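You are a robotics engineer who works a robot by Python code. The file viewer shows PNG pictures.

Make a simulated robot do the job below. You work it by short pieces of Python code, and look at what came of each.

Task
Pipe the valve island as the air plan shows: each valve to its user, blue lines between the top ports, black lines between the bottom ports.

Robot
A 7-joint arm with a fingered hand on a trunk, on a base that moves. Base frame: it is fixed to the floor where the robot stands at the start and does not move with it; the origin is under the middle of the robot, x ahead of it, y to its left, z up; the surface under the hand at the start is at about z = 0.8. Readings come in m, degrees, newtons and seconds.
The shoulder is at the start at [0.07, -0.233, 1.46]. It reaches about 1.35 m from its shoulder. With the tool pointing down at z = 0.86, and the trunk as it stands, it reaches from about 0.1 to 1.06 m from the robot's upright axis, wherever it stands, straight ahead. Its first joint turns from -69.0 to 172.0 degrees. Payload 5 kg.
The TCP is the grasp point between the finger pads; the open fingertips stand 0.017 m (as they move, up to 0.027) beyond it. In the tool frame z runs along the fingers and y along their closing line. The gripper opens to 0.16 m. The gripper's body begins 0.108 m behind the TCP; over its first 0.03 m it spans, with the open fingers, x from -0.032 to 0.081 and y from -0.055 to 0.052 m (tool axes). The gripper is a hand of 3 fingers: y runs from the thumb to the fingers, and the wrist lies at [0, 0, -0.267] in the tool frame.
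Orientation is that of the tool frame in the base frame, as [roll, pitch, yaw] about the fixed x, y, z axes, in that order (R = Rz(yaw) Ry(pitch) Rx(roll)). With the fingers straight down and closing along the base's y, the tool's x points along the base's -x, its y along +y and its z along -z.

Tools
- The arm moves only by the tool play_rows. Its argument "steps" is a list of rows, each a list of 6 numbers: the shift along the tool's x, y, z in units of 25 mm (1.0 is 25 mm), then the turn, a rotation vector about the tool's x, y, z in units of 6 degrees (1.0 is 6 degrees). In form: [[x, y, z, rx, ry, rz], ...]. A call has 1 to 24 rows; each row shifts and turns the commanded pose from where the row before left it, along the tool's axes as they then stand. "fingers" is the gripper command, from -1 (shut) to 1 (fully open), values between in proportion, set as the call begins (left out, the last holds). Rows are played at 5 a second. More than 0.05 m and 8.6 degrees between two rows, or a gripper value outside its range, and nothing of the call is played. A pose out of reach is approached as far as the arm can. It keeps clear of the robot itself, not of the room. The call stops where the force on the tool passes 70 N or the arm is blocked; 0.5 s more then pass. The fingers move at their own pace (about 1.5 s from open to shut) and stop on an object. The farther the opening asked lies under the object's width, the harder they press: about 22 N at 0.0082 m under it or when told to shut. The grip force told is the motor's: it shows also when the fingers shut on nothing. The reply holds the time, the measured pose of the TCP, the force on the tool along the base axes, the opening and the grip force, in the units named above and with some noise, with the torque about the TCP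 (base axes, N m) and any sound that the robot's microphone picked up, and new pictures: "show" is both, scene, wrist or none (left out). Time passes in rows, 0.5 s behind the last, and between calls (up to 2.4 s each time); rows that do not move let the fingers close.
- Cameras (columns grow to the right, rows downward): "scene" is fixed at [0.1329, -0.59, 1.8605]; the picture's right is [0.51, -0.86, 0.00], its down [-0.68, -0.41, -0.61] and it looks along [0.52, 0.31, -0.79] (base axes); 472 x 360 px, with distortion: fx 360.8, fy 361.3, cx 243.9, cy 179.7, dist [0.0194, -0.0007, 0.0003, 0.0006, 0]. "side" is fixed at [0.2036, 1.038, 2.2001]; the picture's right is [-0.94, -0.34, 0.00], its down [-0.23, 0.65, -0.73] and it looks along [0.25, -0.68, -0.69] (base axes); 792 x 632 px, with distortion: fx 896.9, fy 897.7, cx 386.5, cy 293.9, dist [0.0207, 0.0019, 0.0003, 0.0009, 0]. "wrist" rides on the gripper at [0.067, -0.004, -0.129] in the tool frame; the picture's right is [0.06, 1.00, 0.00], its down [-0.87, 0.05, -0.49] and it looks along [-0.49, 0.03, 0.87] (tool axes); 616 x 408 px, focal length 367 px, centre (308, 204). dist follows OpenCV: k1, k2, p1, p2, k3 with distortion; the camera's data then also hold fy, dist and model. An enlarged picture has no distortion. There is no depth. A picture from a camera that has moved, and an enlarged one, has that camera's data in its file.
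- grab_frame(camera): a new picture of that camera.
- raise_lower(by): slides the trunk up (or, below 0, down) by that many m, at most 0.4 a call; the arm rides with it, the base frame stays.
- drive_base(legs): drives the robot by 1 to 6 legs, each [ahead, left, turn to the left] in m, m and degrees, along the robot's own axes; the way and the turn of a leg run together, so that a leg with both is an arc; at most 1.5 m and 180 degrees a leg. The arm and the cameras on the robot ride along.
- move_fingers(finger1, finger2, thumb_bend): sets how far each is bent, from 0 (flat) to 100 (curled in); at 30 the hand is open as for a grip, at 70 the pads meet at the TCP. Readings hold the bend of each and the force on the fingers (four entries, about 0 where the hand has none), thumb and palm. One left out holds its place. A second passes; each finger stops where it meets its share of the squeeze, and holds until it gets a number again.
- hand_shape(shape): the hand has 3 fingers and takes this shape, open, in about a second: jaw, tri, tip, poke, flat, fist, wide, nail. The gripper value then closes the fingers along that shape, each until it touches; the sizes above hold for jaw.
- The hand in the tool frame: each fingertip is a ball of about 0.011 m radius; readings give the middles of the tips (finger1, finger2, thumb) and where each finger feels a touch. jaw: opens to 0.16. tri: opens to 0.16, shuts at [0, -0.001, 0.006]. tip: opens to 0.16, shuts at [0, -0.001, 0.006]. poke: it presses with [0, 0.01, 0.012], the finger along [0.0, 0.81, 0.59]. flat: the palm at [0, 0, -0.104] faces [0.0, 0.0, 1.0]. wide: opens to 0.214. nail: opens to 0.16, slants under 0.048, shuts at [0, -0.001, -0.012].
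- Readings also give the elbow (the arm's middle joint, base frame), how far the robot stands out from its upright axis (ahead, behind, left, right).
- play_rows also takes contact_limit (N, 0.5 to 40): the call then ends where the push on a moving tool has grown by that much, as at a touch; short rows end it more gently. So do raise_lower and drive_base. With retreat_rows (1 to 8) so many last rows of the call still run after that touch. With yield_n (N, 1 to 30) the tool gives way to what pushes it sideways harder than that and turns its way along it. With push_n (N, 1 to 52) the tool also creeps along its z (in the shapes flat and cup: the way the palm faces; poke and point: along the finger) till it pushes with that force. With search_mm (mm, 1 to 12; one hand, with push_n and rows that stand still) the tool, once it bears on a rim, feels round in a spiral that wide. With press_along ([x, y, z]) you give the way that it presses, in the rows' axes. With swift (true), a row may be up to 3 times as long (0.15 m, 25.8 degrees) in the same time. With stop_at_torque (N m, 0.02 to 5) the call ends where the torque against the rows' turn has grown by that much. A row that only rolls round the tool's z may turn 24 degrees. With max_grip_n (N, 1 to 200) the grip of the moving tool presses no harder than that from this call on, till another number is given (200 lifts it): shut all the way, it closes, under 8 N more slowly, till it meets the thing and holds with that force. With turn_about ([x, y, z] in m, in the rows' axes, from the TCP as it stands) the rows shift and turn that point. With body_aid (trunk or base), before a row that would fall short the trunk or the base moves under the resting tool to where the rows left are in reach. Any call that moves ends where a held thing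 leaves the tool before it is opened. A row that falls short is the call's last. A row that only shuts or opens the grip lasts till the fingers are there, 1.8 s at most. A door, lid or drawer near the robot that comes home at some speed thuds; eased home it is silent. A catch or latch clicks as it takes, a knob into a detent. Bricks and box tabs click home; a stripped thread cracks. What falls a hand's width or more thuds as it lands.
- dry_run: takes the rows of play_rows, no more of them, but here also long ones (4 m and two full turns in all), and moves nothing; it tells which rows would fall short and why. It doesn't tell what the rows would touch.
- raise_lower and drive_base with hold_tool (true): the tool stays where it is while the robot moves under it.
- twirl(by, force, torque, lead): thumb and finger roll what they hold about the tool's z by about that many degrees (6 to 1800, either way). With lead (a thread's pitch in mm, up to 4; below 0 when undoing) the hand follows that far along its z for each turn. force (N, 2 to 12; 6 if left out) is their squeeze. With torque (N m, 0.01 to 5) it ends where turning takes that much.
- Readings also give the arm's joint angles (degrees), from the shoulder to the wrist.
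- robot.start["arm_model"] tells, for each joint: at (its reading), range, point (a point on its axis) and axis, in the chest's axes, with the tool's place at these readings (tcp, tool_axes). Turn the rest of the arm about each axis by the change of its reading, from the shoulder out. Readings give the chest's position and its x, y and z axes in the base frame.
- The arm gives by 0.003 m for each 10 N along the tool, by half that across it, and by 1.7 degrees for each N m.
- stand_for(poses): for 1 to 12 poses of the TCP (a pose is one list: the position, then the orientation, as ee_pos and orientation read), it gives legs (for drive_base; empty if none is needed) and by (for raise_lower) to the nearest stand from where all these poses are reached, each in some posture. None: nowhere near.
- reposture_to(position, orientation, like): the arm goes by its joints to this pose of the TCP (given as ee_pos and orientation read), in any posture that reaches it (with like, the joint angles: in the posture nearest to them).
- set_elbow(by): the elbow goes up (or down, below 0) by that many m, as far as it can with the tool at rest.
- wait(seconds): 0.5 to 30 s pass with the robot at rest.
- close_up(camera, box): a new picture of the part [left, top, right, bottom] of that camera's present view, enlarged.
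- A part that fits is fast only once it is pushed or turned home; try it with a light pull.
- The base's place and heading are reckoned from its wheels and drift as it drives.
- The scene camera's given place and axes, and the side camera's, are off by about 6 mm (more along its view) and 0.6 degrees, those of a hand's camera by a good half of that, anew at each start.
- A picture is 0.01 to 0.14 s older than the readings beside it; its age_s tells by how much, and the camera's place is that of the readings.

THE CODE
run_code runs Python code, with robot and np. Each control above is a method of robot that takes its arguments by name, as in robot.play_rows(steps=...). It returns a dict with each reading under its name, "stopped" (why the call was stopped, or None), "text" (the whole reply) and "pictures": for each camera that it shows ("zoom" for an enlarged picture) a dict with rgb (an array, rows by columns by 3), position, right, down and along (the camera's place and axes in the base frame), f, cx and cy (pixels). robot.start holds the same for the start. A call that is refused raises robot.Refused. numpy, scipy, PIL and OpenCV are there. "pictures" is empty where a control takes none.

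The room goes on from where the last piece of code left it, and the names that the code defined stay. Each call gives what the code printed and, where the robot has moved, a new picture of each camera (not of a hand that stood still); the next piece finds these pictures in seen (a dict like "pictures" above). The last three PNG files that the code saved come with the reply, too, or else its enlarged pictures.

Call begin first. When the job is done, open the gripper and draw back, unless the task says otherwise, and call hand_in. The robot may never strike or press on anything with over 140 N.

Request:
begin()

```text
The code runs in /workdir/runs/start0.
t: 0.0
ee_pos: [0.4657, -0.6527, 1.2797]
orientation: [-180.0, -0.1, 180.0]
ft_force: [-0.6, 1.0, 0.0]
ft_torque: [-0.01, 0.02, -0.01]
finger_gap: 0.16
grasp_force: 0.0
shape: jaw
bend: [30.0, 30.0, 30.0]
finger forces: [0.0, 0.0, 0.0, 0.1, 0.0, 0.1]
fingertips: [[0.0154, 0.0896, 0.0079], [-0.0153, 0.0901, 0.0068], [0.0002, -0.0914, 0.005]]
joint angles: [12.6, 119.5, -14.6, 121.6, -74.0, 23.8, 27.9]
elbow: [0.0448, -0.7271, 1.7292]
trunk travel left (down, up): [-0.85, 0.09]
robot x, y, heading: [0.0029, -0.004, 0.4]
stands out: [0.523, 0.28, 0.28, 0.834]
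chest position: [0.0017, -0.0086, 1.4589]
chest axes: [[1.0, 0.0, -0.0017], [0.0, 1.0, 0.006], [0.0017, -0.006, 1.0]]
at 0 s; pictures: scene, wrist, side
```

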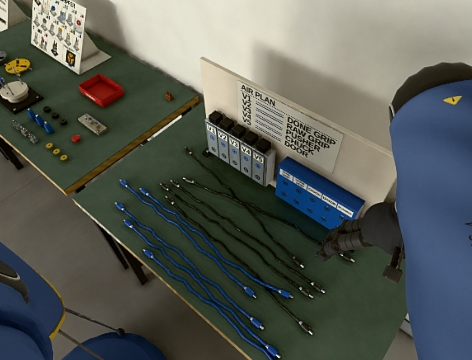

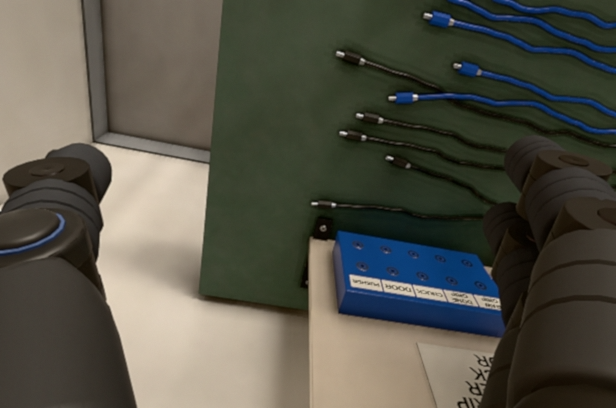

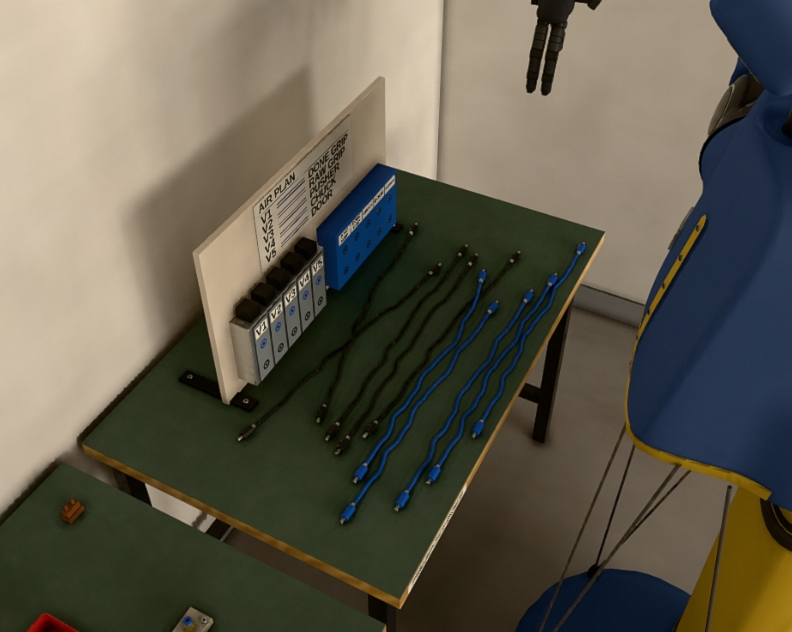

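```python
from PIL import Image
import cv2, json, time
print(robot.start.keys())
for k,v in robot.start.items():
    if k not in('pictures',): print(k, v)
for c,p in robot.start['pictures'].items():
    print(c,{k:(v if k!='rgb' else v.shape) for k,v in p.items()})
def save(p,name):
    Image.fromarray(p['rgb'] if isinstance(p,dict) else p).save(name)
r=robot.close_up(camera='scene',box=[190,60,380,250]); save(r['pictures']['zoom'],'a.png')
print({k:(v if k!='rgb' else v.shape) for k,v in r['pictures']['zoom'].items()})
r=robot.close_up(camera='side',box=[200,110,440,420]); save(r['pictures']['zoom'],'b.png')
r=robot.close_up(camera='wrist',box=[300,20,520,330]); save(r['pictures']['zoom'],'c.png')
```

```text
dict_keys(['stopped', 'text', 't', 'ee_pos', 'orientation', 'ft_force', 'ft_torque', 'finger_gap', 'grasp_force', 'shape', 'bend', 'finger forces', 'fingertips', 'joint angles', 'elbow', 'trunk travel left (down, up)', 'robot x, y, heading', 'stands out', 'chest position', 'chest axes', 'pictures', 'arm_model'])
stopped None
text t: 0.0
ee_pos: [0.4657, -0.6527, 1.2797]
orientation: [-180.0, -0.1, 180.0]
ft_force: [-0.6, 1.0, 0.0]
ft_torque: [-0.01, 0.02, -0.01]
finger_gap: 0.16
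grasp_force: 0.0
shape: jaw
bend: [30.0, 30.0, 30.0]
finger forces: [0.0, 0.0, 0.0, 0.1, 0.0, 0.1]
fingertips: [[0.0154, 0.0896, 0.0079], [-0.0153, 0.0901, 0.0068], [0.0002, -0.0914, 0.005]]
joint angles: [12.6, 119.5, -14.6, 121.6, -74.0, 23.8, 27.9]
elbow: [0.0448, -0.7271, 1.7292]
trunk travel left (down, up): [-0.85, 0.09]
robot x, y, heading: [0.0029, -0.004, 0.4]
stands out: [0.523, 0.28, 0.28, 0.834]
chest position: [0.0017, -0.0086, 1.4589]
chest axes: [[1.0, 0.0, -0.0017], [0.0, 1.0, 0.006], [0.0017, -0.006, 1.0]]
t 0.0
ee_pos [0.4657, -0.6527, 1.2797]
orientation [-180.0, -0.1, 180.0]
ft_force [-0.6, 1.0, 0.0]
ft_torque [-0.01, 0.02, -0.01]
finger_gap 0.16
grasp_force 0.0
shape jaw
bend [30.0, 30.0, 30.0]
finger forces [0.0, 0.0, 0.0, 0.1, 0.0, 0.1]
fingertips [[0.0154, 0.0896, 0.0079], [-0.0153, 0.0901, 0.0068], [0.0002, -0.0914, 0.005]]
joint angles [12.6, 119.5, -14.6, 121.6, -74.0, 23.8, 27.9]
elbow [0.0448, -0.7271, 1.7292]
trunk travel left (down, up) [-0.85, 0.09]
robot x, y, heading [0.0029, -0.004, 0.4]
stands out [0.523, 0.28, 0.28, 0.834]
chest position [0.0017, -0.0086, 1.4589]
chest axes [[1.0, 0.0, -0.0017], [0.0, 1.0, 0.006], [0.0017, -0.006, 1.0]]
arm_model {'at': [12.62, 119.46, -14.6, 121.56, -73.99, 23.75, 27.85], 'range': [[-66.0, 170.0], [-23.0, 147.0], [-147.0, 147.0], [2.0, 144.0], [-84.0, 84.0], [-115.0, 115.0], [-172.0, 172.0]], 'point': [[0.0674, -0.1365, 0.0015], [0.0674, -0.2244, 0.002], [0.0492, -0.3706, 0.0837], [0.044, -0.7165, 0.2743], [0.4428, -0.5989, 0.1821], [0.4608, -0.6334, 0.0963], [0.4609, -0.634, 0.0413]], 'axis': [[0.0, -1.0, 0.006], [-0.9755, -0.0013, -0.2202], [-0.1083, -0.8678, 0.4849], [0.0605, 0.4812, 0.8745], [0.4272, -0.8043, 0.413], [0.8838, 0.4678, -0.003], [0.0026, -0.0113, -0.9999]], 'slides': [False, False,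 False, False, False, False, False], 'tcp': [0.4615, -0.6364, -0.1704], 'tool_axes': [[-1.0, -0.0007, -0.0025], [-0.0007, 0.9999, -0.0113], [0.0026, -0.0113, -0.9999]]}
scene {'position': array([ 0.1329, -0.59  ,  1.8605]), 'right': array([ 0.5108, -0.8597,  0.    ]), 'down': array([-0.682 , -0.4052, -0.6089]), 'along': array([ 0.5234,  0.311 , -0.7933]), 'f': 360.8, 'cx': 243.9, 'cy': 179.7, 'fy': 361.3, 'dist': array([ 0.0194, -0.0007,  0.0003,  0.0006,  0.    ]), 'model': 'radial', 'age_s': 0.04, 'rgb': (360, 472, 3)}
wrist {'position': array([ 0.3998, -0.6553,  1.4087]), 'right': array([-6.420e-02,  9.979e-01,  5.000e-04]), 'down': array([0.8696, 0.0556, 0.4906]), 'along': array([ 0.4896,  0.0319, -0.8714]), 'f': 366.8, 'cx': 308.0, 'cy': 204.0, 'age_s': 0.045, 'rgb': (408, 616, 3)}
side {'position': array([0.2036, 1.038 , 2.2001]), 'right': array([-0.9402, -0.3406,  0.    ]), 'down': array([-0.2341,  0.6462, -0.7263]), 'along': array([ 0.2474, -0.6829, -0.6873]), 'f': 896.9, 'cx': 386.5, 'cy': 293.9, 'fy': 897.7, 'dist': array([0.0207, 0.0019, 0.0003, 0.0009, 0.    ]), 'model': 'radial', 'age_s': 0.049, 'rgb': (632, 792, 3)}
{'position': array([ 0.1329, -0.59  ,  1.8605]), 'right': array([ 0.5108, -0.8597,  0.    ]), 'down': array([-0.682 , -0.4052, -0.6089]), 'along': array([ 0.5234,  0.311 , -0.7933]), 'f': 680.4, 'cx': 158.9, 'cy': 224.9, 'age_s': 0.04, 'rgb': (357, 472, 3)}
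at 0 s; pictures: a.png, b.png, c.png
```

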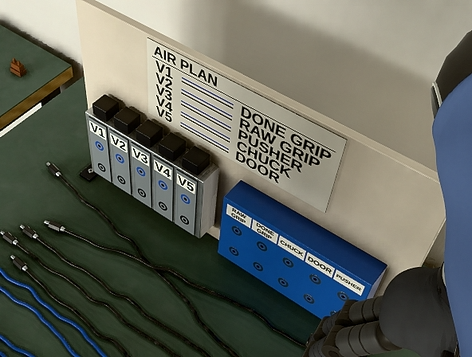

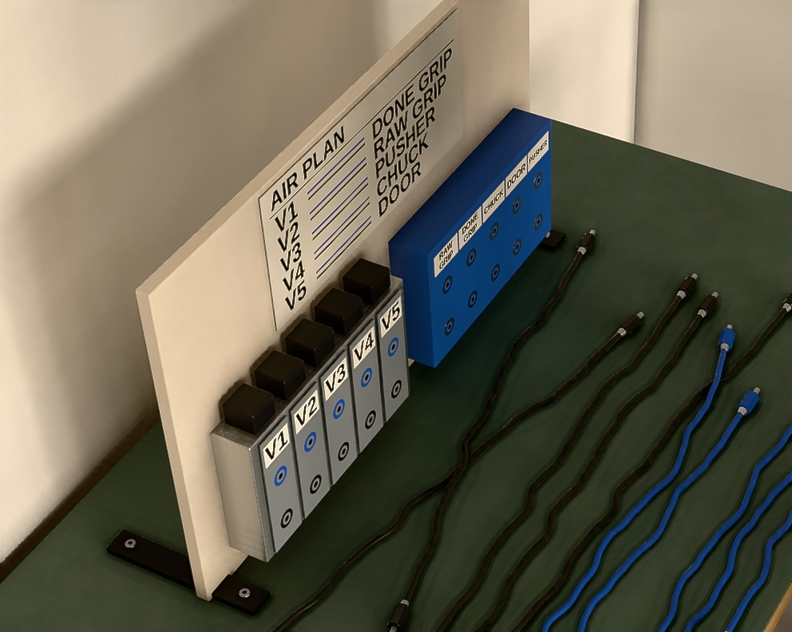

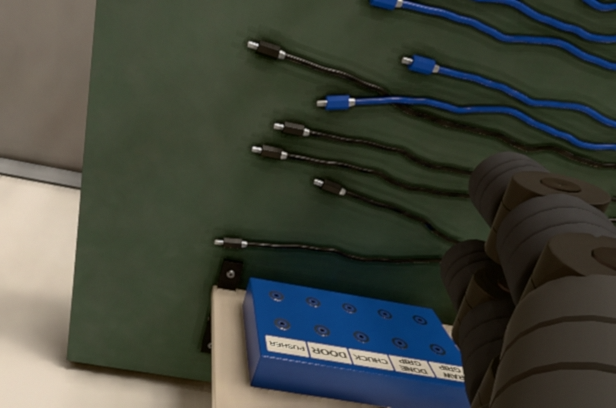

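```python
r=robot.close_up(camera='scene',box=[235,75,350,185]); save(r['pictures']['zoom'],'a.png')
r=robot.close_up(camera='side',box=[220,380,460,540]); save(r['pictures']['zoom'],'b.png')
r=robot.close_up(camera='wrist',box=[320,40,430,120]); save(r['pictures']['zoom'],'c.png')
```

```text
at 0 s; pictures: a.png, b.png, c.png
```

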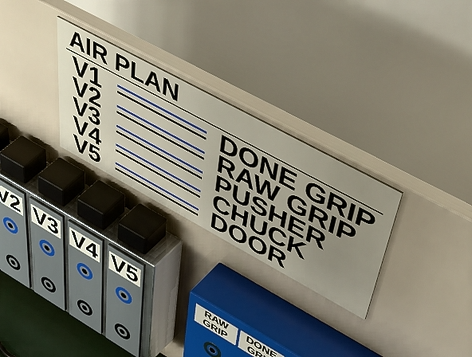

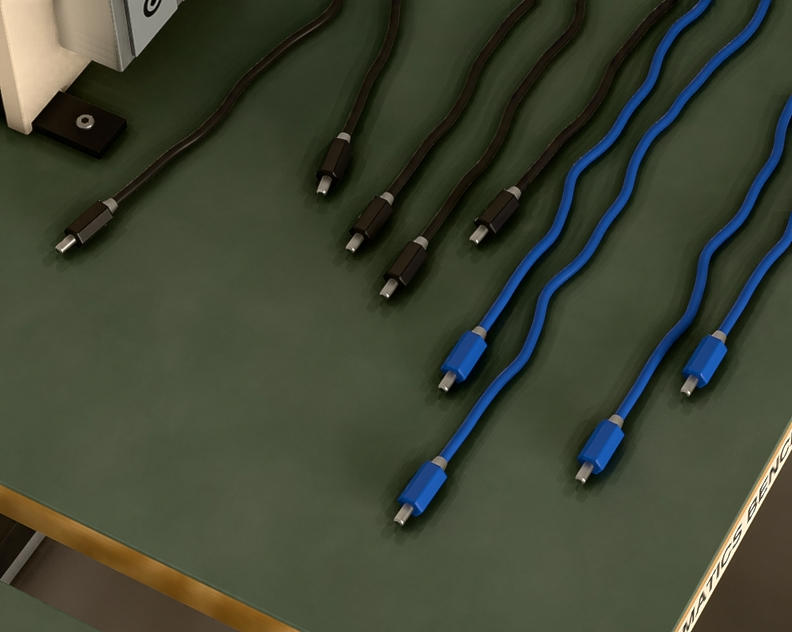

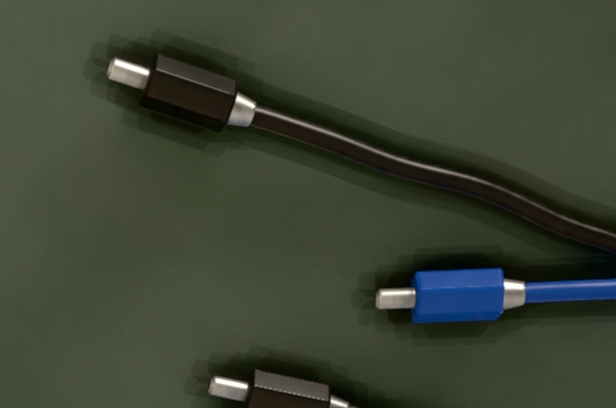

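```python
from scipy.spatial.transform import Rotation as Rot
np.set_printoptions(precision=4,suppress=True,linewidth=160)
def ray(p,u,v):
    fy=p.get('fy',p['f'])
    x=(u-p['cx'])/p['f']; y=(v-p['cy'])/fy
    if 'dist' in p:
        K=np.array([[p['f'],0,p['cx']],[0,fy,p['cy']],[0,0,1]])
        x,y=cv2.undistortPoints(np.array([[[u,v]]],float),K,np.array(p['dist'],float))[0,0]
    d=np.array(p['right'])*x+np.array(p['down'])*y+np.array(p['along'])
    return np.array(p['position'],float),d/np.linalg.norm(d)
def proj(p,P):
    P=np.atleast_2d(P)-np.array(p['position'])
    z=P@np.array(p['along']); x=P@np.array(p['right'])/z; y=P@np.array(p['down'])/z
    if 'dist' in p:
        k1,k2,p1,p2,k3=p['dist']; r2=x*x+y*y; s=1+k1*r2+k2*r2*r2+k3*r2**3
        x,y=x*s+2*p1*x*y+p2*(r2+2*x*x), y*s+p1*(r2+2*y*y)+2*p2*x*y
    return np.stack([x*p['f']+p['cx'],y*p.get('fy',p['f'])+p['cy']],1)
def onz(p,u,v,z):
    o,d=ray(p,u,v); return o+d*(z-o[2])/d[2]
def tri(obs):
    A=np.zeros((3,3));b=np.zeros(3);rs=[]
    for p,u,v in obs:
        o,d=ray(p,u,v);M=np.eye(3)-np.outer(d,d);A+=M;b+=M@o;rs.append((o,M))
    X=np.linalg.solve(A,b)
    return X,[round(float(np.linalg.norm(M@(X-o))),4) for o,M in rs]
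zs=robot.close_up(camera='scene',box=[190,60,380,250])['pictures']['zoom']
zd=robot.close_up(camera='side',box=[200,110,440,420])['pictures']['zoom']
pts={'V1t':((100,146),(280,476)),'V1b':((102,166),(286,519)),'V5t':((185,199),(393,346)),'V5b':((184,220),(396,388)),
'U1t':((237,230),(447,285)),'U1b':((235,251),(449,326)),'U4t':((316,280),(516,205)),'U4b':((310,300),(517,246))}
for k,(a,b) in pts.items(): print(k,*tri([(zs,*a),(zd,*b)]))
S=robot.start['pictures']
print(tri([(S['scene'],73,197),(S['side'],401,600)]))
for uv in [(401,600),(604,232),(82,447)]: print(onz(S['side'],*uv,0.8))
for uv in [(238,440),(318,422),(327,440),(336,455),(364,437),(354,483),(341,524),(396,512),(428,485),(473,438),(417,223),(440,263),(465,245),(477,254),(519,251),(484,270),(497,301),(532,290),(556,274),(584,243)]: print(uv,onz(S['side'],*uv,0.807))
```

```text
V1t [ 0.8534 -0.0262  0.9163] [0.0072, 0.0072]
V1b [ 0.8536 -0.0249  0.8571] [0.0086, 0.0086]
V5t [ 0.8212 -0.2315  0.9188] [0.006, 0.006]
V5b [ 0.8212 -0.2316  0.858 ] [0.0058, 0.0058]
U1t [ 0.8061 -0.3426  0.9177] [0.0069, 0.0069]
U1b [ 0.8066 -0.3447  0.8562] [0.0067, 0.0067]
U4t [ 0.7839 -0.5     0.9153] [0.0054, 0.0054]
U4b [ 0.7834 -0.5013  0.8542] [0.0052, 0.0052]
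(array([0.4479, 0.324 , 0.7818]), [0.0123, 0.0123])
[0.4325 0.3357 0.8   ]
[ 0.2826 -0.7412  0.8   ]
[1.1121 0.2478 0.8   ]
(238, 440) [0.8348 0.136  0.807 ]
(318, 422) [0.707  0.0433 0.807 ]
(327, 440) [0.6735 0.0777 0.807 ]
(336, 455) [0.6438 0.1044 0.807 ]
(364, 437) [0.609  0.0467 0.807 ]
(354, 483) [0.5887 0.1516 0.807 ]
(341, 524) [0.5788 0.2399 0.807 ]
(396, 512) [0.4951 0.1834 0.807 ]
(428, 485) [0.4588 0.1091 0.807 ]
(473, 438) [ 0.4104 -0.0229  0.807 ]
(417, 223) [ 0.7209 -0.6107  0.807 ]
(440, 263) [ 0.623  -0.4879  0.807 ]
(465, 245) [ 0.5862 -0.5705  0.807 ]
(477, 254) [ 0.5502 -0.5485  0.807 ]
(519, 251) [ 0.4593 -0.593   0.807 ]
(484, 270) [ 0.5195 -0.4993  0.807 ]
(497, 301) [ 0.4645 -0.4088  0.807 ]
(532, 290) [ 0.3992 -0.4707  0.807 ]
(556, 274) [ 0.3595 -0.5425  0.807 ]
(584, 243) [ 0.3199 -0.6746  0.807 ]
at 0 s; pictures: 008_zoom.png, 009_zoom.png
```

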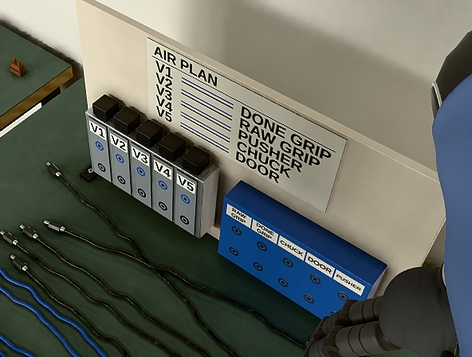

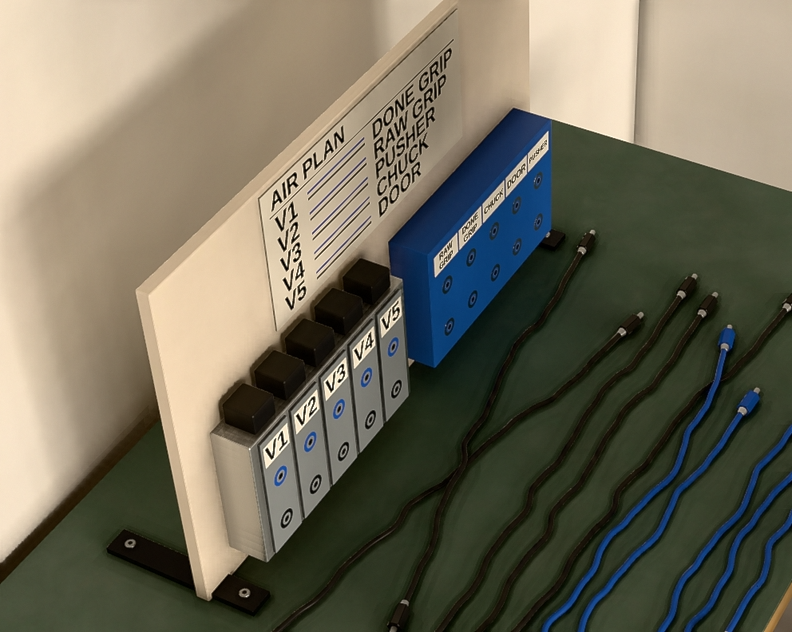

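```python
ST={'r':robot.start}
def upd(r):
    if 'ee_pos' in r: ST['r']=r
    return r
def pose(r=None):
    r=r or ST['r']
    return np.array(r['ee_pos'],float),Rot.from_euler('xyz',r['orientation'],degrees=True).as_matrix()
def brief(r=None):
    r=r or ST['r']
    print('t',r.get('t'),'p',r['ee_pos'],'o',r['orientation'],'F',r['ft_force'],'gap',r['finger_gap'],'g',r['grasp_force'],'q',r['joint angles'],'stop',r['stopped'])
def rows_between(p0,R0,p1,R1,step=0.03,ang=6.0,nmin=1):
    rv=Rot.from_matrix(R0.T@R1).as_rotvec()
    n=max(nmin,int(np.ceil(np.linalg.norm(p1-p0)/step)),int(np.ceil(np.degrees(np.linalg.norm(rv))/ang)))
    rows=[];R=R0.copy();dR=Rot.from_rotvec(rv/n).as_matrix()
    for i in range(n):
        rows.append(list(R.T@(p1-p0)/n/0.025)+list(np.degrees(rv/n)/6)); R=R@dR
    return [[float(x) for x in r] for r in rows]
def play(rows,**kw):
    r=None
    for i in range(0,len(rows),24):
        r=upd(robot.play_rows(steps=rows[i:i+24],**kw))
        if r['stopped']: print('STOPPED',r['stopped']); break
    return r
def move(p1,R1=None,step=0.03,ang=6.0,**kw):
    p0,R0=pose()
    if R1 is None: R1=R0
    return play(rows_between(p0,R0,np.array(p1,float),R1,step,ang),**kw)
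def dry(ps):
    p0,R0=pose();rows=[]
    for p1,R1 in ps:
        rows+=rows_between(p0,R0,np.array(p1,float),R1,0.3,30); p0,R0=np.array(p1,float),R1
    return robot.dry_run(steps=rows)['text']
def eul(R): return [float(x) for x in Rot.from_matrix(R).as_euler('xyz',degrees=True)]
Z=[[0,0,0,0,0,0]]
ims=[]
for sh in ['tip','tri','nail']:
    r=upd(robot.hand_shape(shape=sh)); print(sh,r['fingertips'],r['finger_gap'])
    for f in (-0.5,-0.78):
        r=play(Z*6,fingers=f); print(f,r['fingertips'],r['finger_gap'],r['bend'])
    a=robot.grab_frame(camera='wrist')['pictures']['wrist']['rgb']
    b=robot.close_up(camera='side',box=[480,0,630,120])['pictures']['zoom']['rgb']
    b=cv2.resize(b,(511,408))
    save(np.hstack([a,b]),sh+'.png')
```

```text
tip [[0.0154, 0.0896, 0.0079], [-0.0153, 0.0901, 0.0068], [0.0002, -0.0914, 0.005]] 0.16
-0.5 [[0.0147, 0.0296, 0.0065], [-0.0152, 0.0297, 0.0062], [-0.0003, -0.0321, 0.0054]] 0.0386 [60.0, 60.0, 61.0]
-0.78 [[0.016, 0.0182, 0.0062], [-0.0145, 0.0188, 0.0062], [0.0, -0.0222, 0.005]] 0.0174 [66.0, 66.0, 66.0]
tri [[0.0152, 0.088, 0.0067], [-0.0146, 0.0876, 0.0068], [-0.0003, -0.0897, 0.0053]] 0.1601
-0.5 [[0.0156, 0.03, 0.007], [-0.0146, 0.0296, 0.006], [-0.0001, -0.032, 0.0054]] 0.0405 [61.0, 61.0, 60.0]
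-0.78 [[0.0147, 0.0191, 0.0056], [-0.0153, 0.0186, 0.006], [0.0003, -0.0214, 0.0051]] 0.0179 [66.0, 66.0, 65.0]
nail [[0.0144, 0.0866, 0.0076], [-0.0147, 0.0868, 0.0071], [0.0007, -0.09, 0.0045]] 0.1585
-0.5 [[0.0139, 0.0293, -0.0114], [-0.015, 0.0305, -0.012], [-0.0006, -0.0318, -0.0131]] 0.0401 [65.0, 65.0, 50.0]
-0.78 [[0.0154, 0.0189, -0.0118], [-0.015, 0.019, -0.0116], [-0.0002, -0.0203, -0.0127]] 0.0168 [71.0, 71.0, 57.0]
at 21 s; pictures: scene, wrist, side, tip.png, tri.png, nail.png
```

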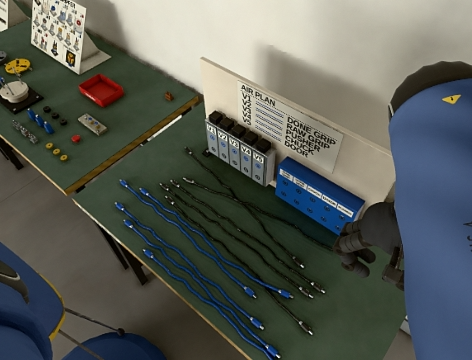

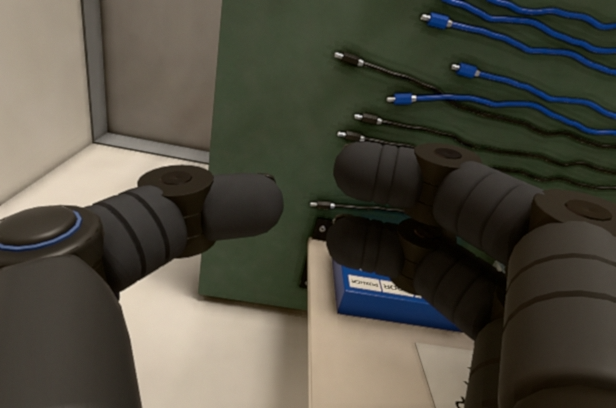

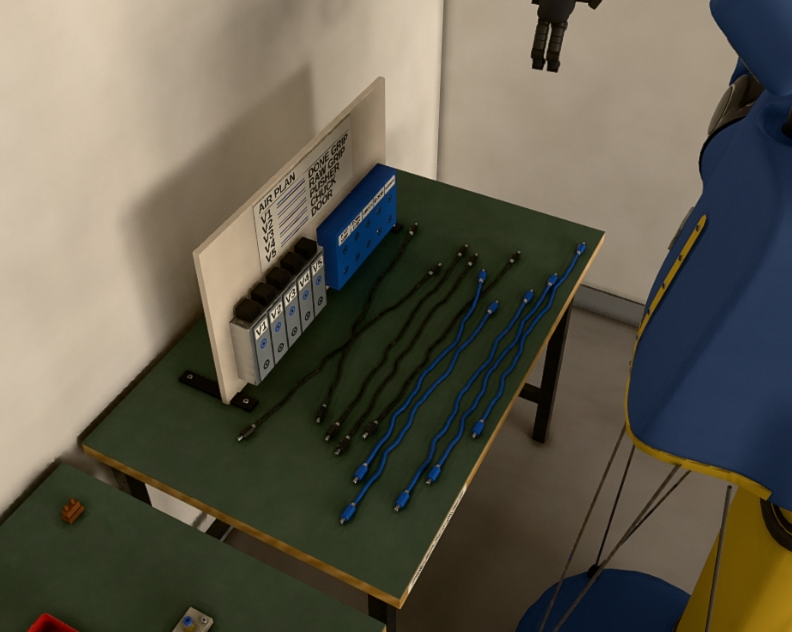

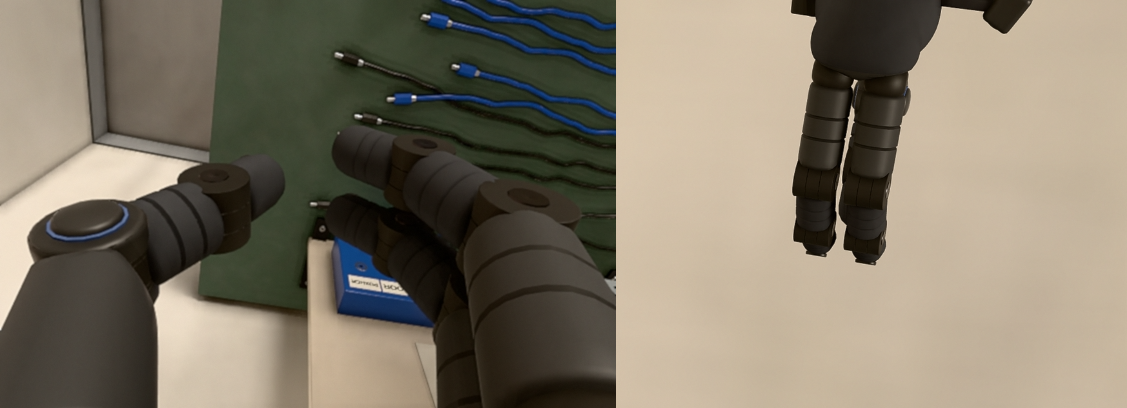

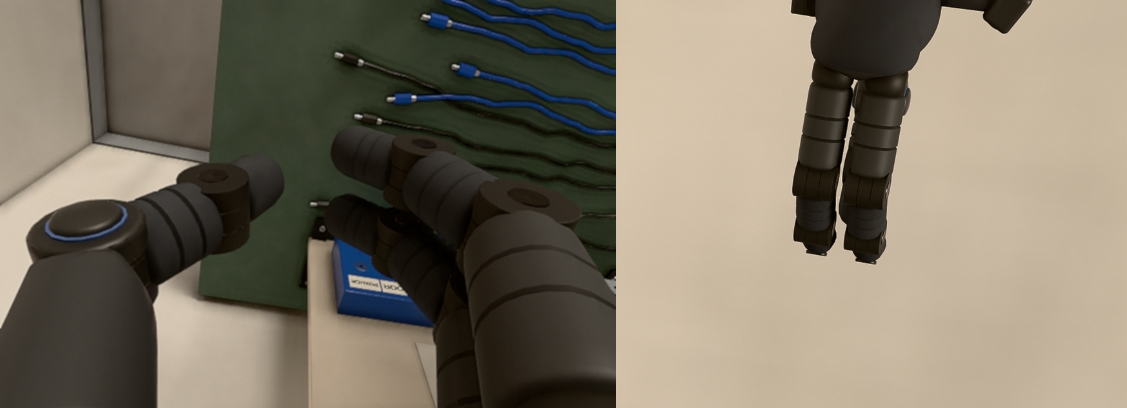

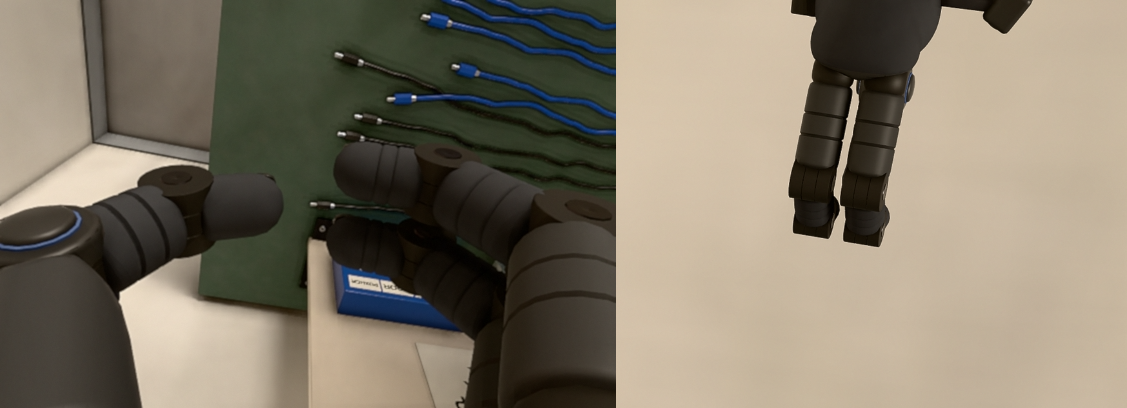

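```python
r=upd(robot.hand_shape(shape='jaw'))
def Rz(a): return Rot.from_euler('z',a,degrees=True).as_matrix()
def Ry(a): return Rot.from_euler('y',a,degrees=True).as_matrix()
def Rx(a): return Rot.from_euler('x',a,degrees=True).as_matrix()
RD=np.diag([-1.,1,-1])
p,R=pose()
P1=np.array([0.50,-0.35,1.2])
v=P1-S['side']['position'];v/=np.linalg.norm(v)
x=v; z=np.array([0,0,-1.]);z-=x*(z@x);z/=np.linalg.norm(z)
Ra=np.stack([x,np.cross(z,x),z],1)
print(eul(Ra)); print(dry([(P1,Ra)]))
```

```text
[-179.99999999999997, 35.170279950091256, -77.94584382681688]
every row is in reach
fingertips at the last pose, as now bent (base frame): [[0.415, -0.377, 1.184], [0.41, -0.353, 1.202], [0.588, -0.328, 1.194]]
at 22 s; pictures: scene, wrist, side
```

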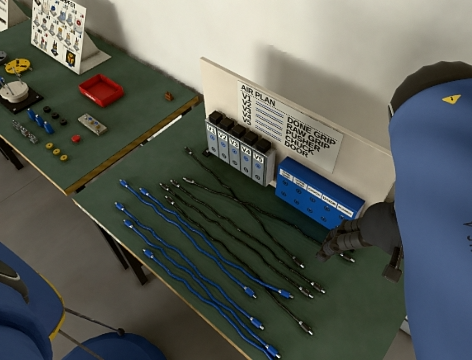

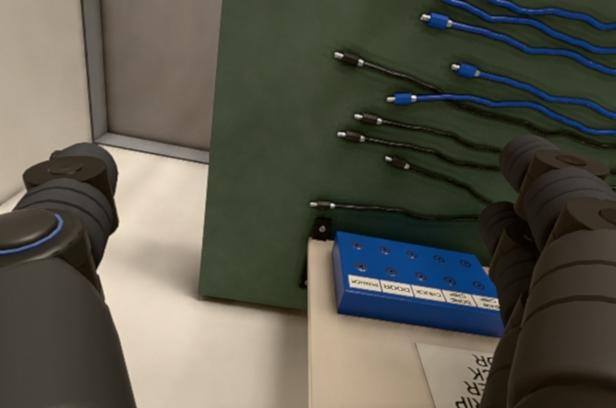

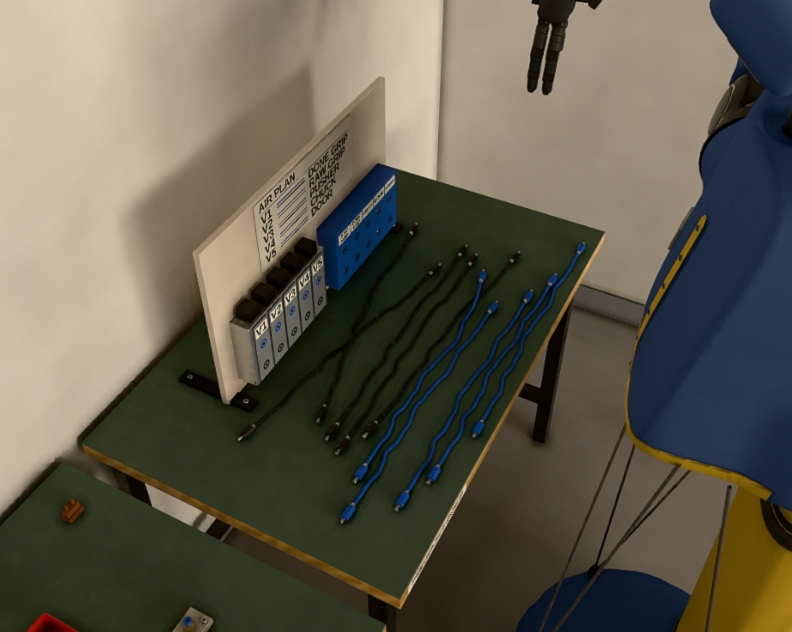

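```python
P1=np.array([0.50,-0.35,1.15])
r=move(P1,Ra,fingers=-0.78); brief()
def zoom_at(cam,P,half,pic=None):
    pic=pic or S[cam]
    H,W=pic['rgb'].shape[:2]
    u,v=proj(pic,P)[0]
    hw=half;hh=half*H/W
    u=min(max(u,hw),W-hw);v=min(max(v,hh),H-hh)
    return robot.close_up(camera=cam,box=[int(u-hw),int(v-hh),int(u+hw),int(v+hh)])['pictures']['zoom']
p,R=pose()
zz=zoom_at('side',p-R[:,2]*0.07,110)
def grid(zz,p,R):
    im=zz['rgb'].copy()
    for y in np.arange(-0.08,0.081,0.02):
        for z in np.arange(-0.2,0.021,0.02):
            u,v=proj(zz,p+R@np.array([0,y,z]))[0]
            cv2.circle(im,(int(u),int(v)),2,(255,0,0) if abs(y)+abs(z)<1e-6 else (0,255,0),-1)
    return im
save(grid(zz,p,R),'a.png')
ims=[]
for b in [0,15,30,45,55,66,80,90,100]:
    r=upd(robot.move_fingers(finger1=b,thumb_bend=55)); r=upd(robot.wait(seconds=0.5)); print(b,r['fingertips'],r['bend'])
    ims.append(cv2.resize(zoom_at('side',p-R[:,2]*0.05,90)['rgb'],(396,316)))
save(np.vstack([np.hstack(ims[i:i+3]) for i in (0,3,6)]),'b.png')
```

```text
t 26.2 p [0.5008, -0.3494, 1.1486] o [179.9, 34.9, -78.1] F [-0.3, 0.4, -0.1] gap 0.0183 g 0.1 q [-25.8, 111.0, 10.9, 128.5, -43.4, 32.6, -48.3] stop None
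0 [[0.015, 0.0984, 0.0002], [-0.0145, 0.0198, 0.0065], [0.0005, -0.042, 0.0057]] [25.0, 66.0, 55.0]
15 [[0.0152, 0.1102, -0.0026], [-0.0145, 0.0198, 0.0065], [0.0005, -0.042, 0.0057]] [15.0, 66.0, 55.0]
30 [[0.0145, 0.0901, 0.006], [-0.0145, 0.0198, 0.0065], [0.0005, -0.042, 0.0057]] [30.0, 66.0, 55.0]
45 [[0.0152, 0.0666, 0.0081], [-0.0145, 0.0198, 0.0065], [0.0005, -0.042, 0.0057]] [42.0, 66.0, 55.0]
55 [[0.0147, 0.0407, 0.0068], [-0.0145, 0.0198, 0.0065], [0.0005, -0.042, 0.0057]] [55.0, 66.0, 55.0]
66 [[0.0148, 0.018, 0.0064], [-0.0145, 0.0198, 0.0065], [0.0005, -0.042, 0.0057]] [66.0, 66.0, 55.0]
80 [[0.0152, -0.0095, -0.0107], [-0.0145, 0.0198, 0.0065], [0.0005, -0.042, 0.0057]] [80.0, 66.0, 55.0]
90 [[0.0151, -0.021, -0.0319], [-0.0145, 0.0198, 0.0065], [0.0003, -0.0361, 0.0009]] [90.0, 66.0, 42.0]
100 [[0.0154, -0.0257, -0.0523], [-0.0145, 0.0198, 0.0065], [-0.0001, -0.0317, -0.003]] [100.0, 66.0, 55.0]
at 41 s; pictures: scene, wrist, side, a.png, b.png
```

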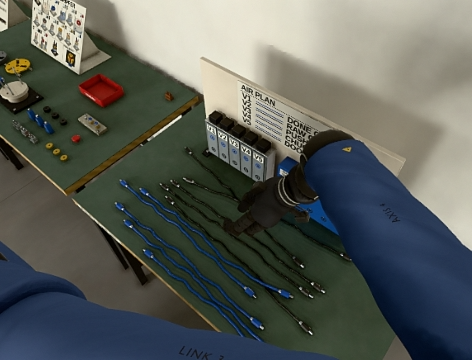

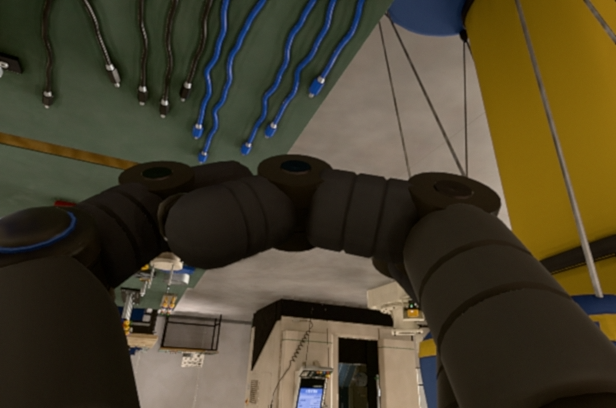

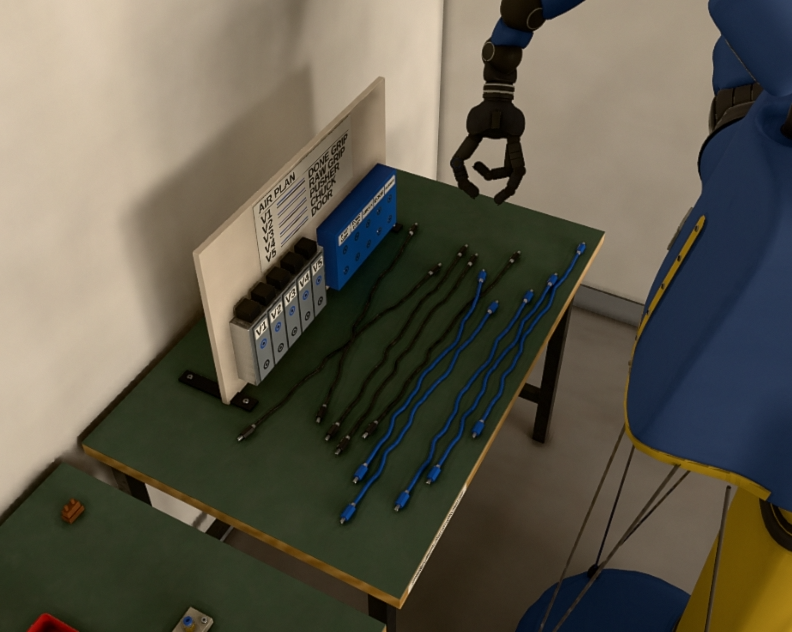

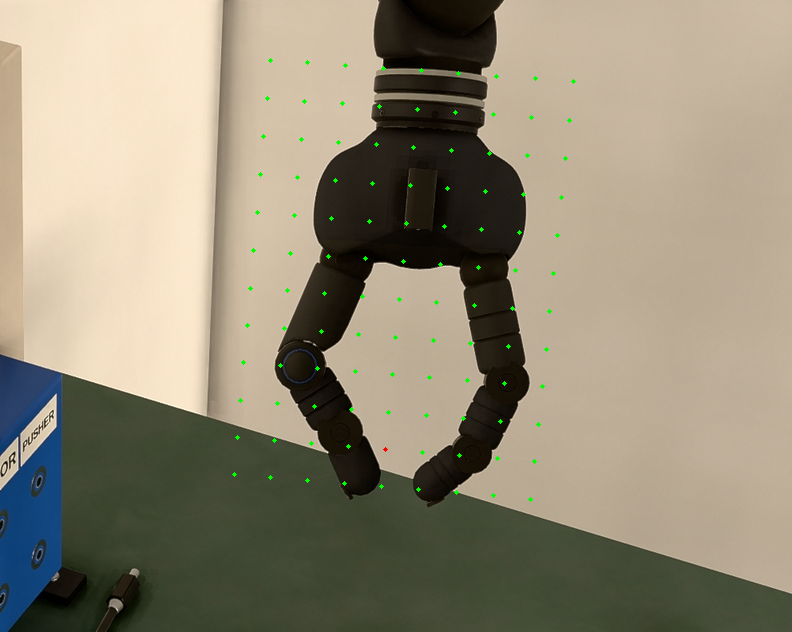

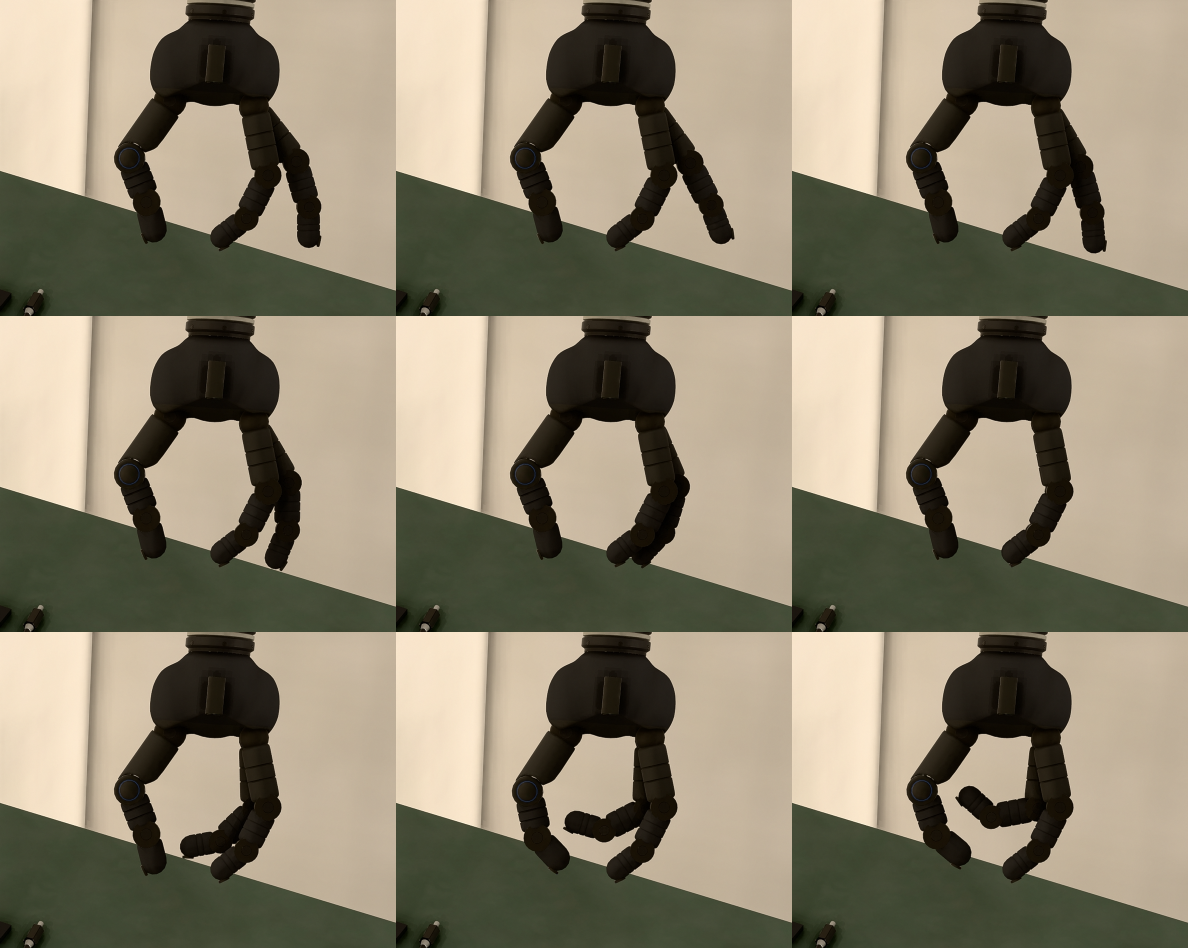

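```python
r=upd(robot.hand_shape(shape='jaw')); r=upd(robot.wait(seconds=1)); print(r['fingertips'])
for i in range(2): r=upd(robot.move_fingers(finger2=100)); print(r['fingertips'],r['bend'])
ims=[];ims2=[]
for a,b in [(55,45),(60,55),(63,60),(66,64),(66,66),(68,68),(70,70),(66,55),(60,60)]:
    r=upd(robot.move_fingers(finger1=a,thumb_bend=b)); r=upd(robot.wait(seconds=0.5)); print(a,b,r['fingertips'],r['bend'],r['finger forces'],r['finger_gap'])
    ims.append(cv2.resize(zoom_at('side',p-R[:,2]*0.05,70)['rgb'],(396,316)))
    ims2.append(cv2.resize(robot.grab_frame(camera='wrist')['pictures']['wrist']['rgb'],(410,272)))
save(np.vstack([np.hstack(ims[i:i+3]) for i in (0,3,6)]),'a.png')
save(np.vstack([np.hstack(ims2[i:i+3]) for i in (0,3,6)]),'b.png')
print(r['text'])
```

```text
[[0.0145, 0.0906, 0.0053], [-0.0155, 0.091, 0.0062], [0.0006, -0.0924, 0.0052]]
[[0.0145, 0.0906, 0.0053], [-0.0143, 0.0436, 0.0133], [0.0006, -0.0924, 0.0052]] [30.0, 52.0, 30.0]
[[0.0145, 0.0906, 0.0053], [-0.0146, -0.0092, -0.0045], [0.0006, -0.0924, 0.0052]] [30.0, 79.0, 31.0]
55 45 [[0.0154, 0.0492, 0.0098], [-0.0144, -0.0267, -0.0349], [0.0007, -0.0594, 0.0033]] [50.0, 93.0, 39.0] [0.0, 0.0, 0.1, 0.0, 0.0, 0.1] 0.0942
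60 55 [[0.0145, 0.0303, 0.006], [-0.0151, -0.0249, -0.052], [0.0001, -0.0307, -0.0025]] [60.0, 100.0, 56.0] [0.1, 0.1, 0.0, 0.0, 0.0, 0.0] 0.0494
63 60 [[0.0151, 0.0246, 0.0059], [-0.0151, -0.0249, -0.052], [-0.0005, -0.0219, -0.0026]] [63.0, 100.0, 61.0] [0.1, 0.1, 0.0, 0.1, 0.0, 0.0] 0.0353
66 64 [[0.0157, 0.019, 0.0066], [-0.0151, -0.0249, -0.052], [0.0002, -0.0141, -0.004]] [66.0, 100.0, 65.0] [0.1, 0.0, 0.0, 0.0, 0.0, 0.1] 0.0231
66 66 [[0.0157, 0.019, 0.0066], [-0.0151, -0.0249, -0.052], [0.0005, -0.0117, -0.004]] [66.0, 100.0, 67.0] [0.0, 0.0, 0.0, 0.0, 0.0, 0.0] 0.0198
68 68 [[0.0142, 0.0136, 0.006], [-0.0151, -0.0249, -0.052], [0.0002, -0.0064, -0.0038]] [68.0, 100.0, 69.0] [0.1, 0.1, 0.0, 0.1, 0.1, 0.0] 0.0132
70 70 [[0.0148, 0.0105, 0.0055], [-0.0151, -0.0249, -0.052], [0.0007, -0.0026, -0.0041]] [70.0, 100.0, 72.0] [0.1, 0.0, 0.1, 0.0, 0.1, 0.1] 0.0079
66 55 [[0.0156, 0.0193, 0.0061], [-0.0151, -0.0249, -0.052], [0.0001, -0.0311, -0.0028]] [66.0, 100.0, 56.0] [0.0, 0.0, 0.0, 0.0, 0.0, 0.1] 0.0375
60 60 [[0.0147, 0.03, 0.0061], [-0.0151, -0.0249, -0.052], [-0.0001, -0.0217, -0.0042]] [60.0, 100.0, 61.0] [0.1, 0.1, 0.0, 0.1, 0.0, 0.0] 0.0406
t: 58.6
ee_pos: [0.5012, -0.3498, 1.1486]
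orientation: [-179.9, 34.9, -77.9]
ft_force: [-0.4, 0.0, 0.7]
mean force: [0.27, 0.15, 0.11]
ft_torque: [0.0, 0.01, -0.01]
finger_gap: 0.0406
grasp_force: 0.0
shape: fingers
bend: [60.0, 100.0, 61.0]
finger forces: [0.1, 0.1, 0.0, 0.1, 0.0, 0.0]
fingertips: [[0.0147, 0.03, 0.0061], [-0.0151, -0.0249, -0.052], [-0.0001, -0.0217, -0.0042]]
joint angles: [-25.8, 110.9, 10.9, 128.4, -43.4, 32.6, -48.4]
elbow: [0.1903, -0.7561, 1.6332]
trunk travel left (down, up): [-0.85, 0.09]
robot x, y, heading: [0.0029, -0.004, 0.4]
stands out: [0.595, 0.28, 0.28, 0.864]
chest position: [0.0035, -0.0079, 1.4584]
chest axes: [[1.0, 0.0, -0.0026], [0.0, 1.0, 0.0057], [0.0026, -0.0057, 1.0]]
at 59 s; pictures: scene, wrist, side, a.png, b.png
```

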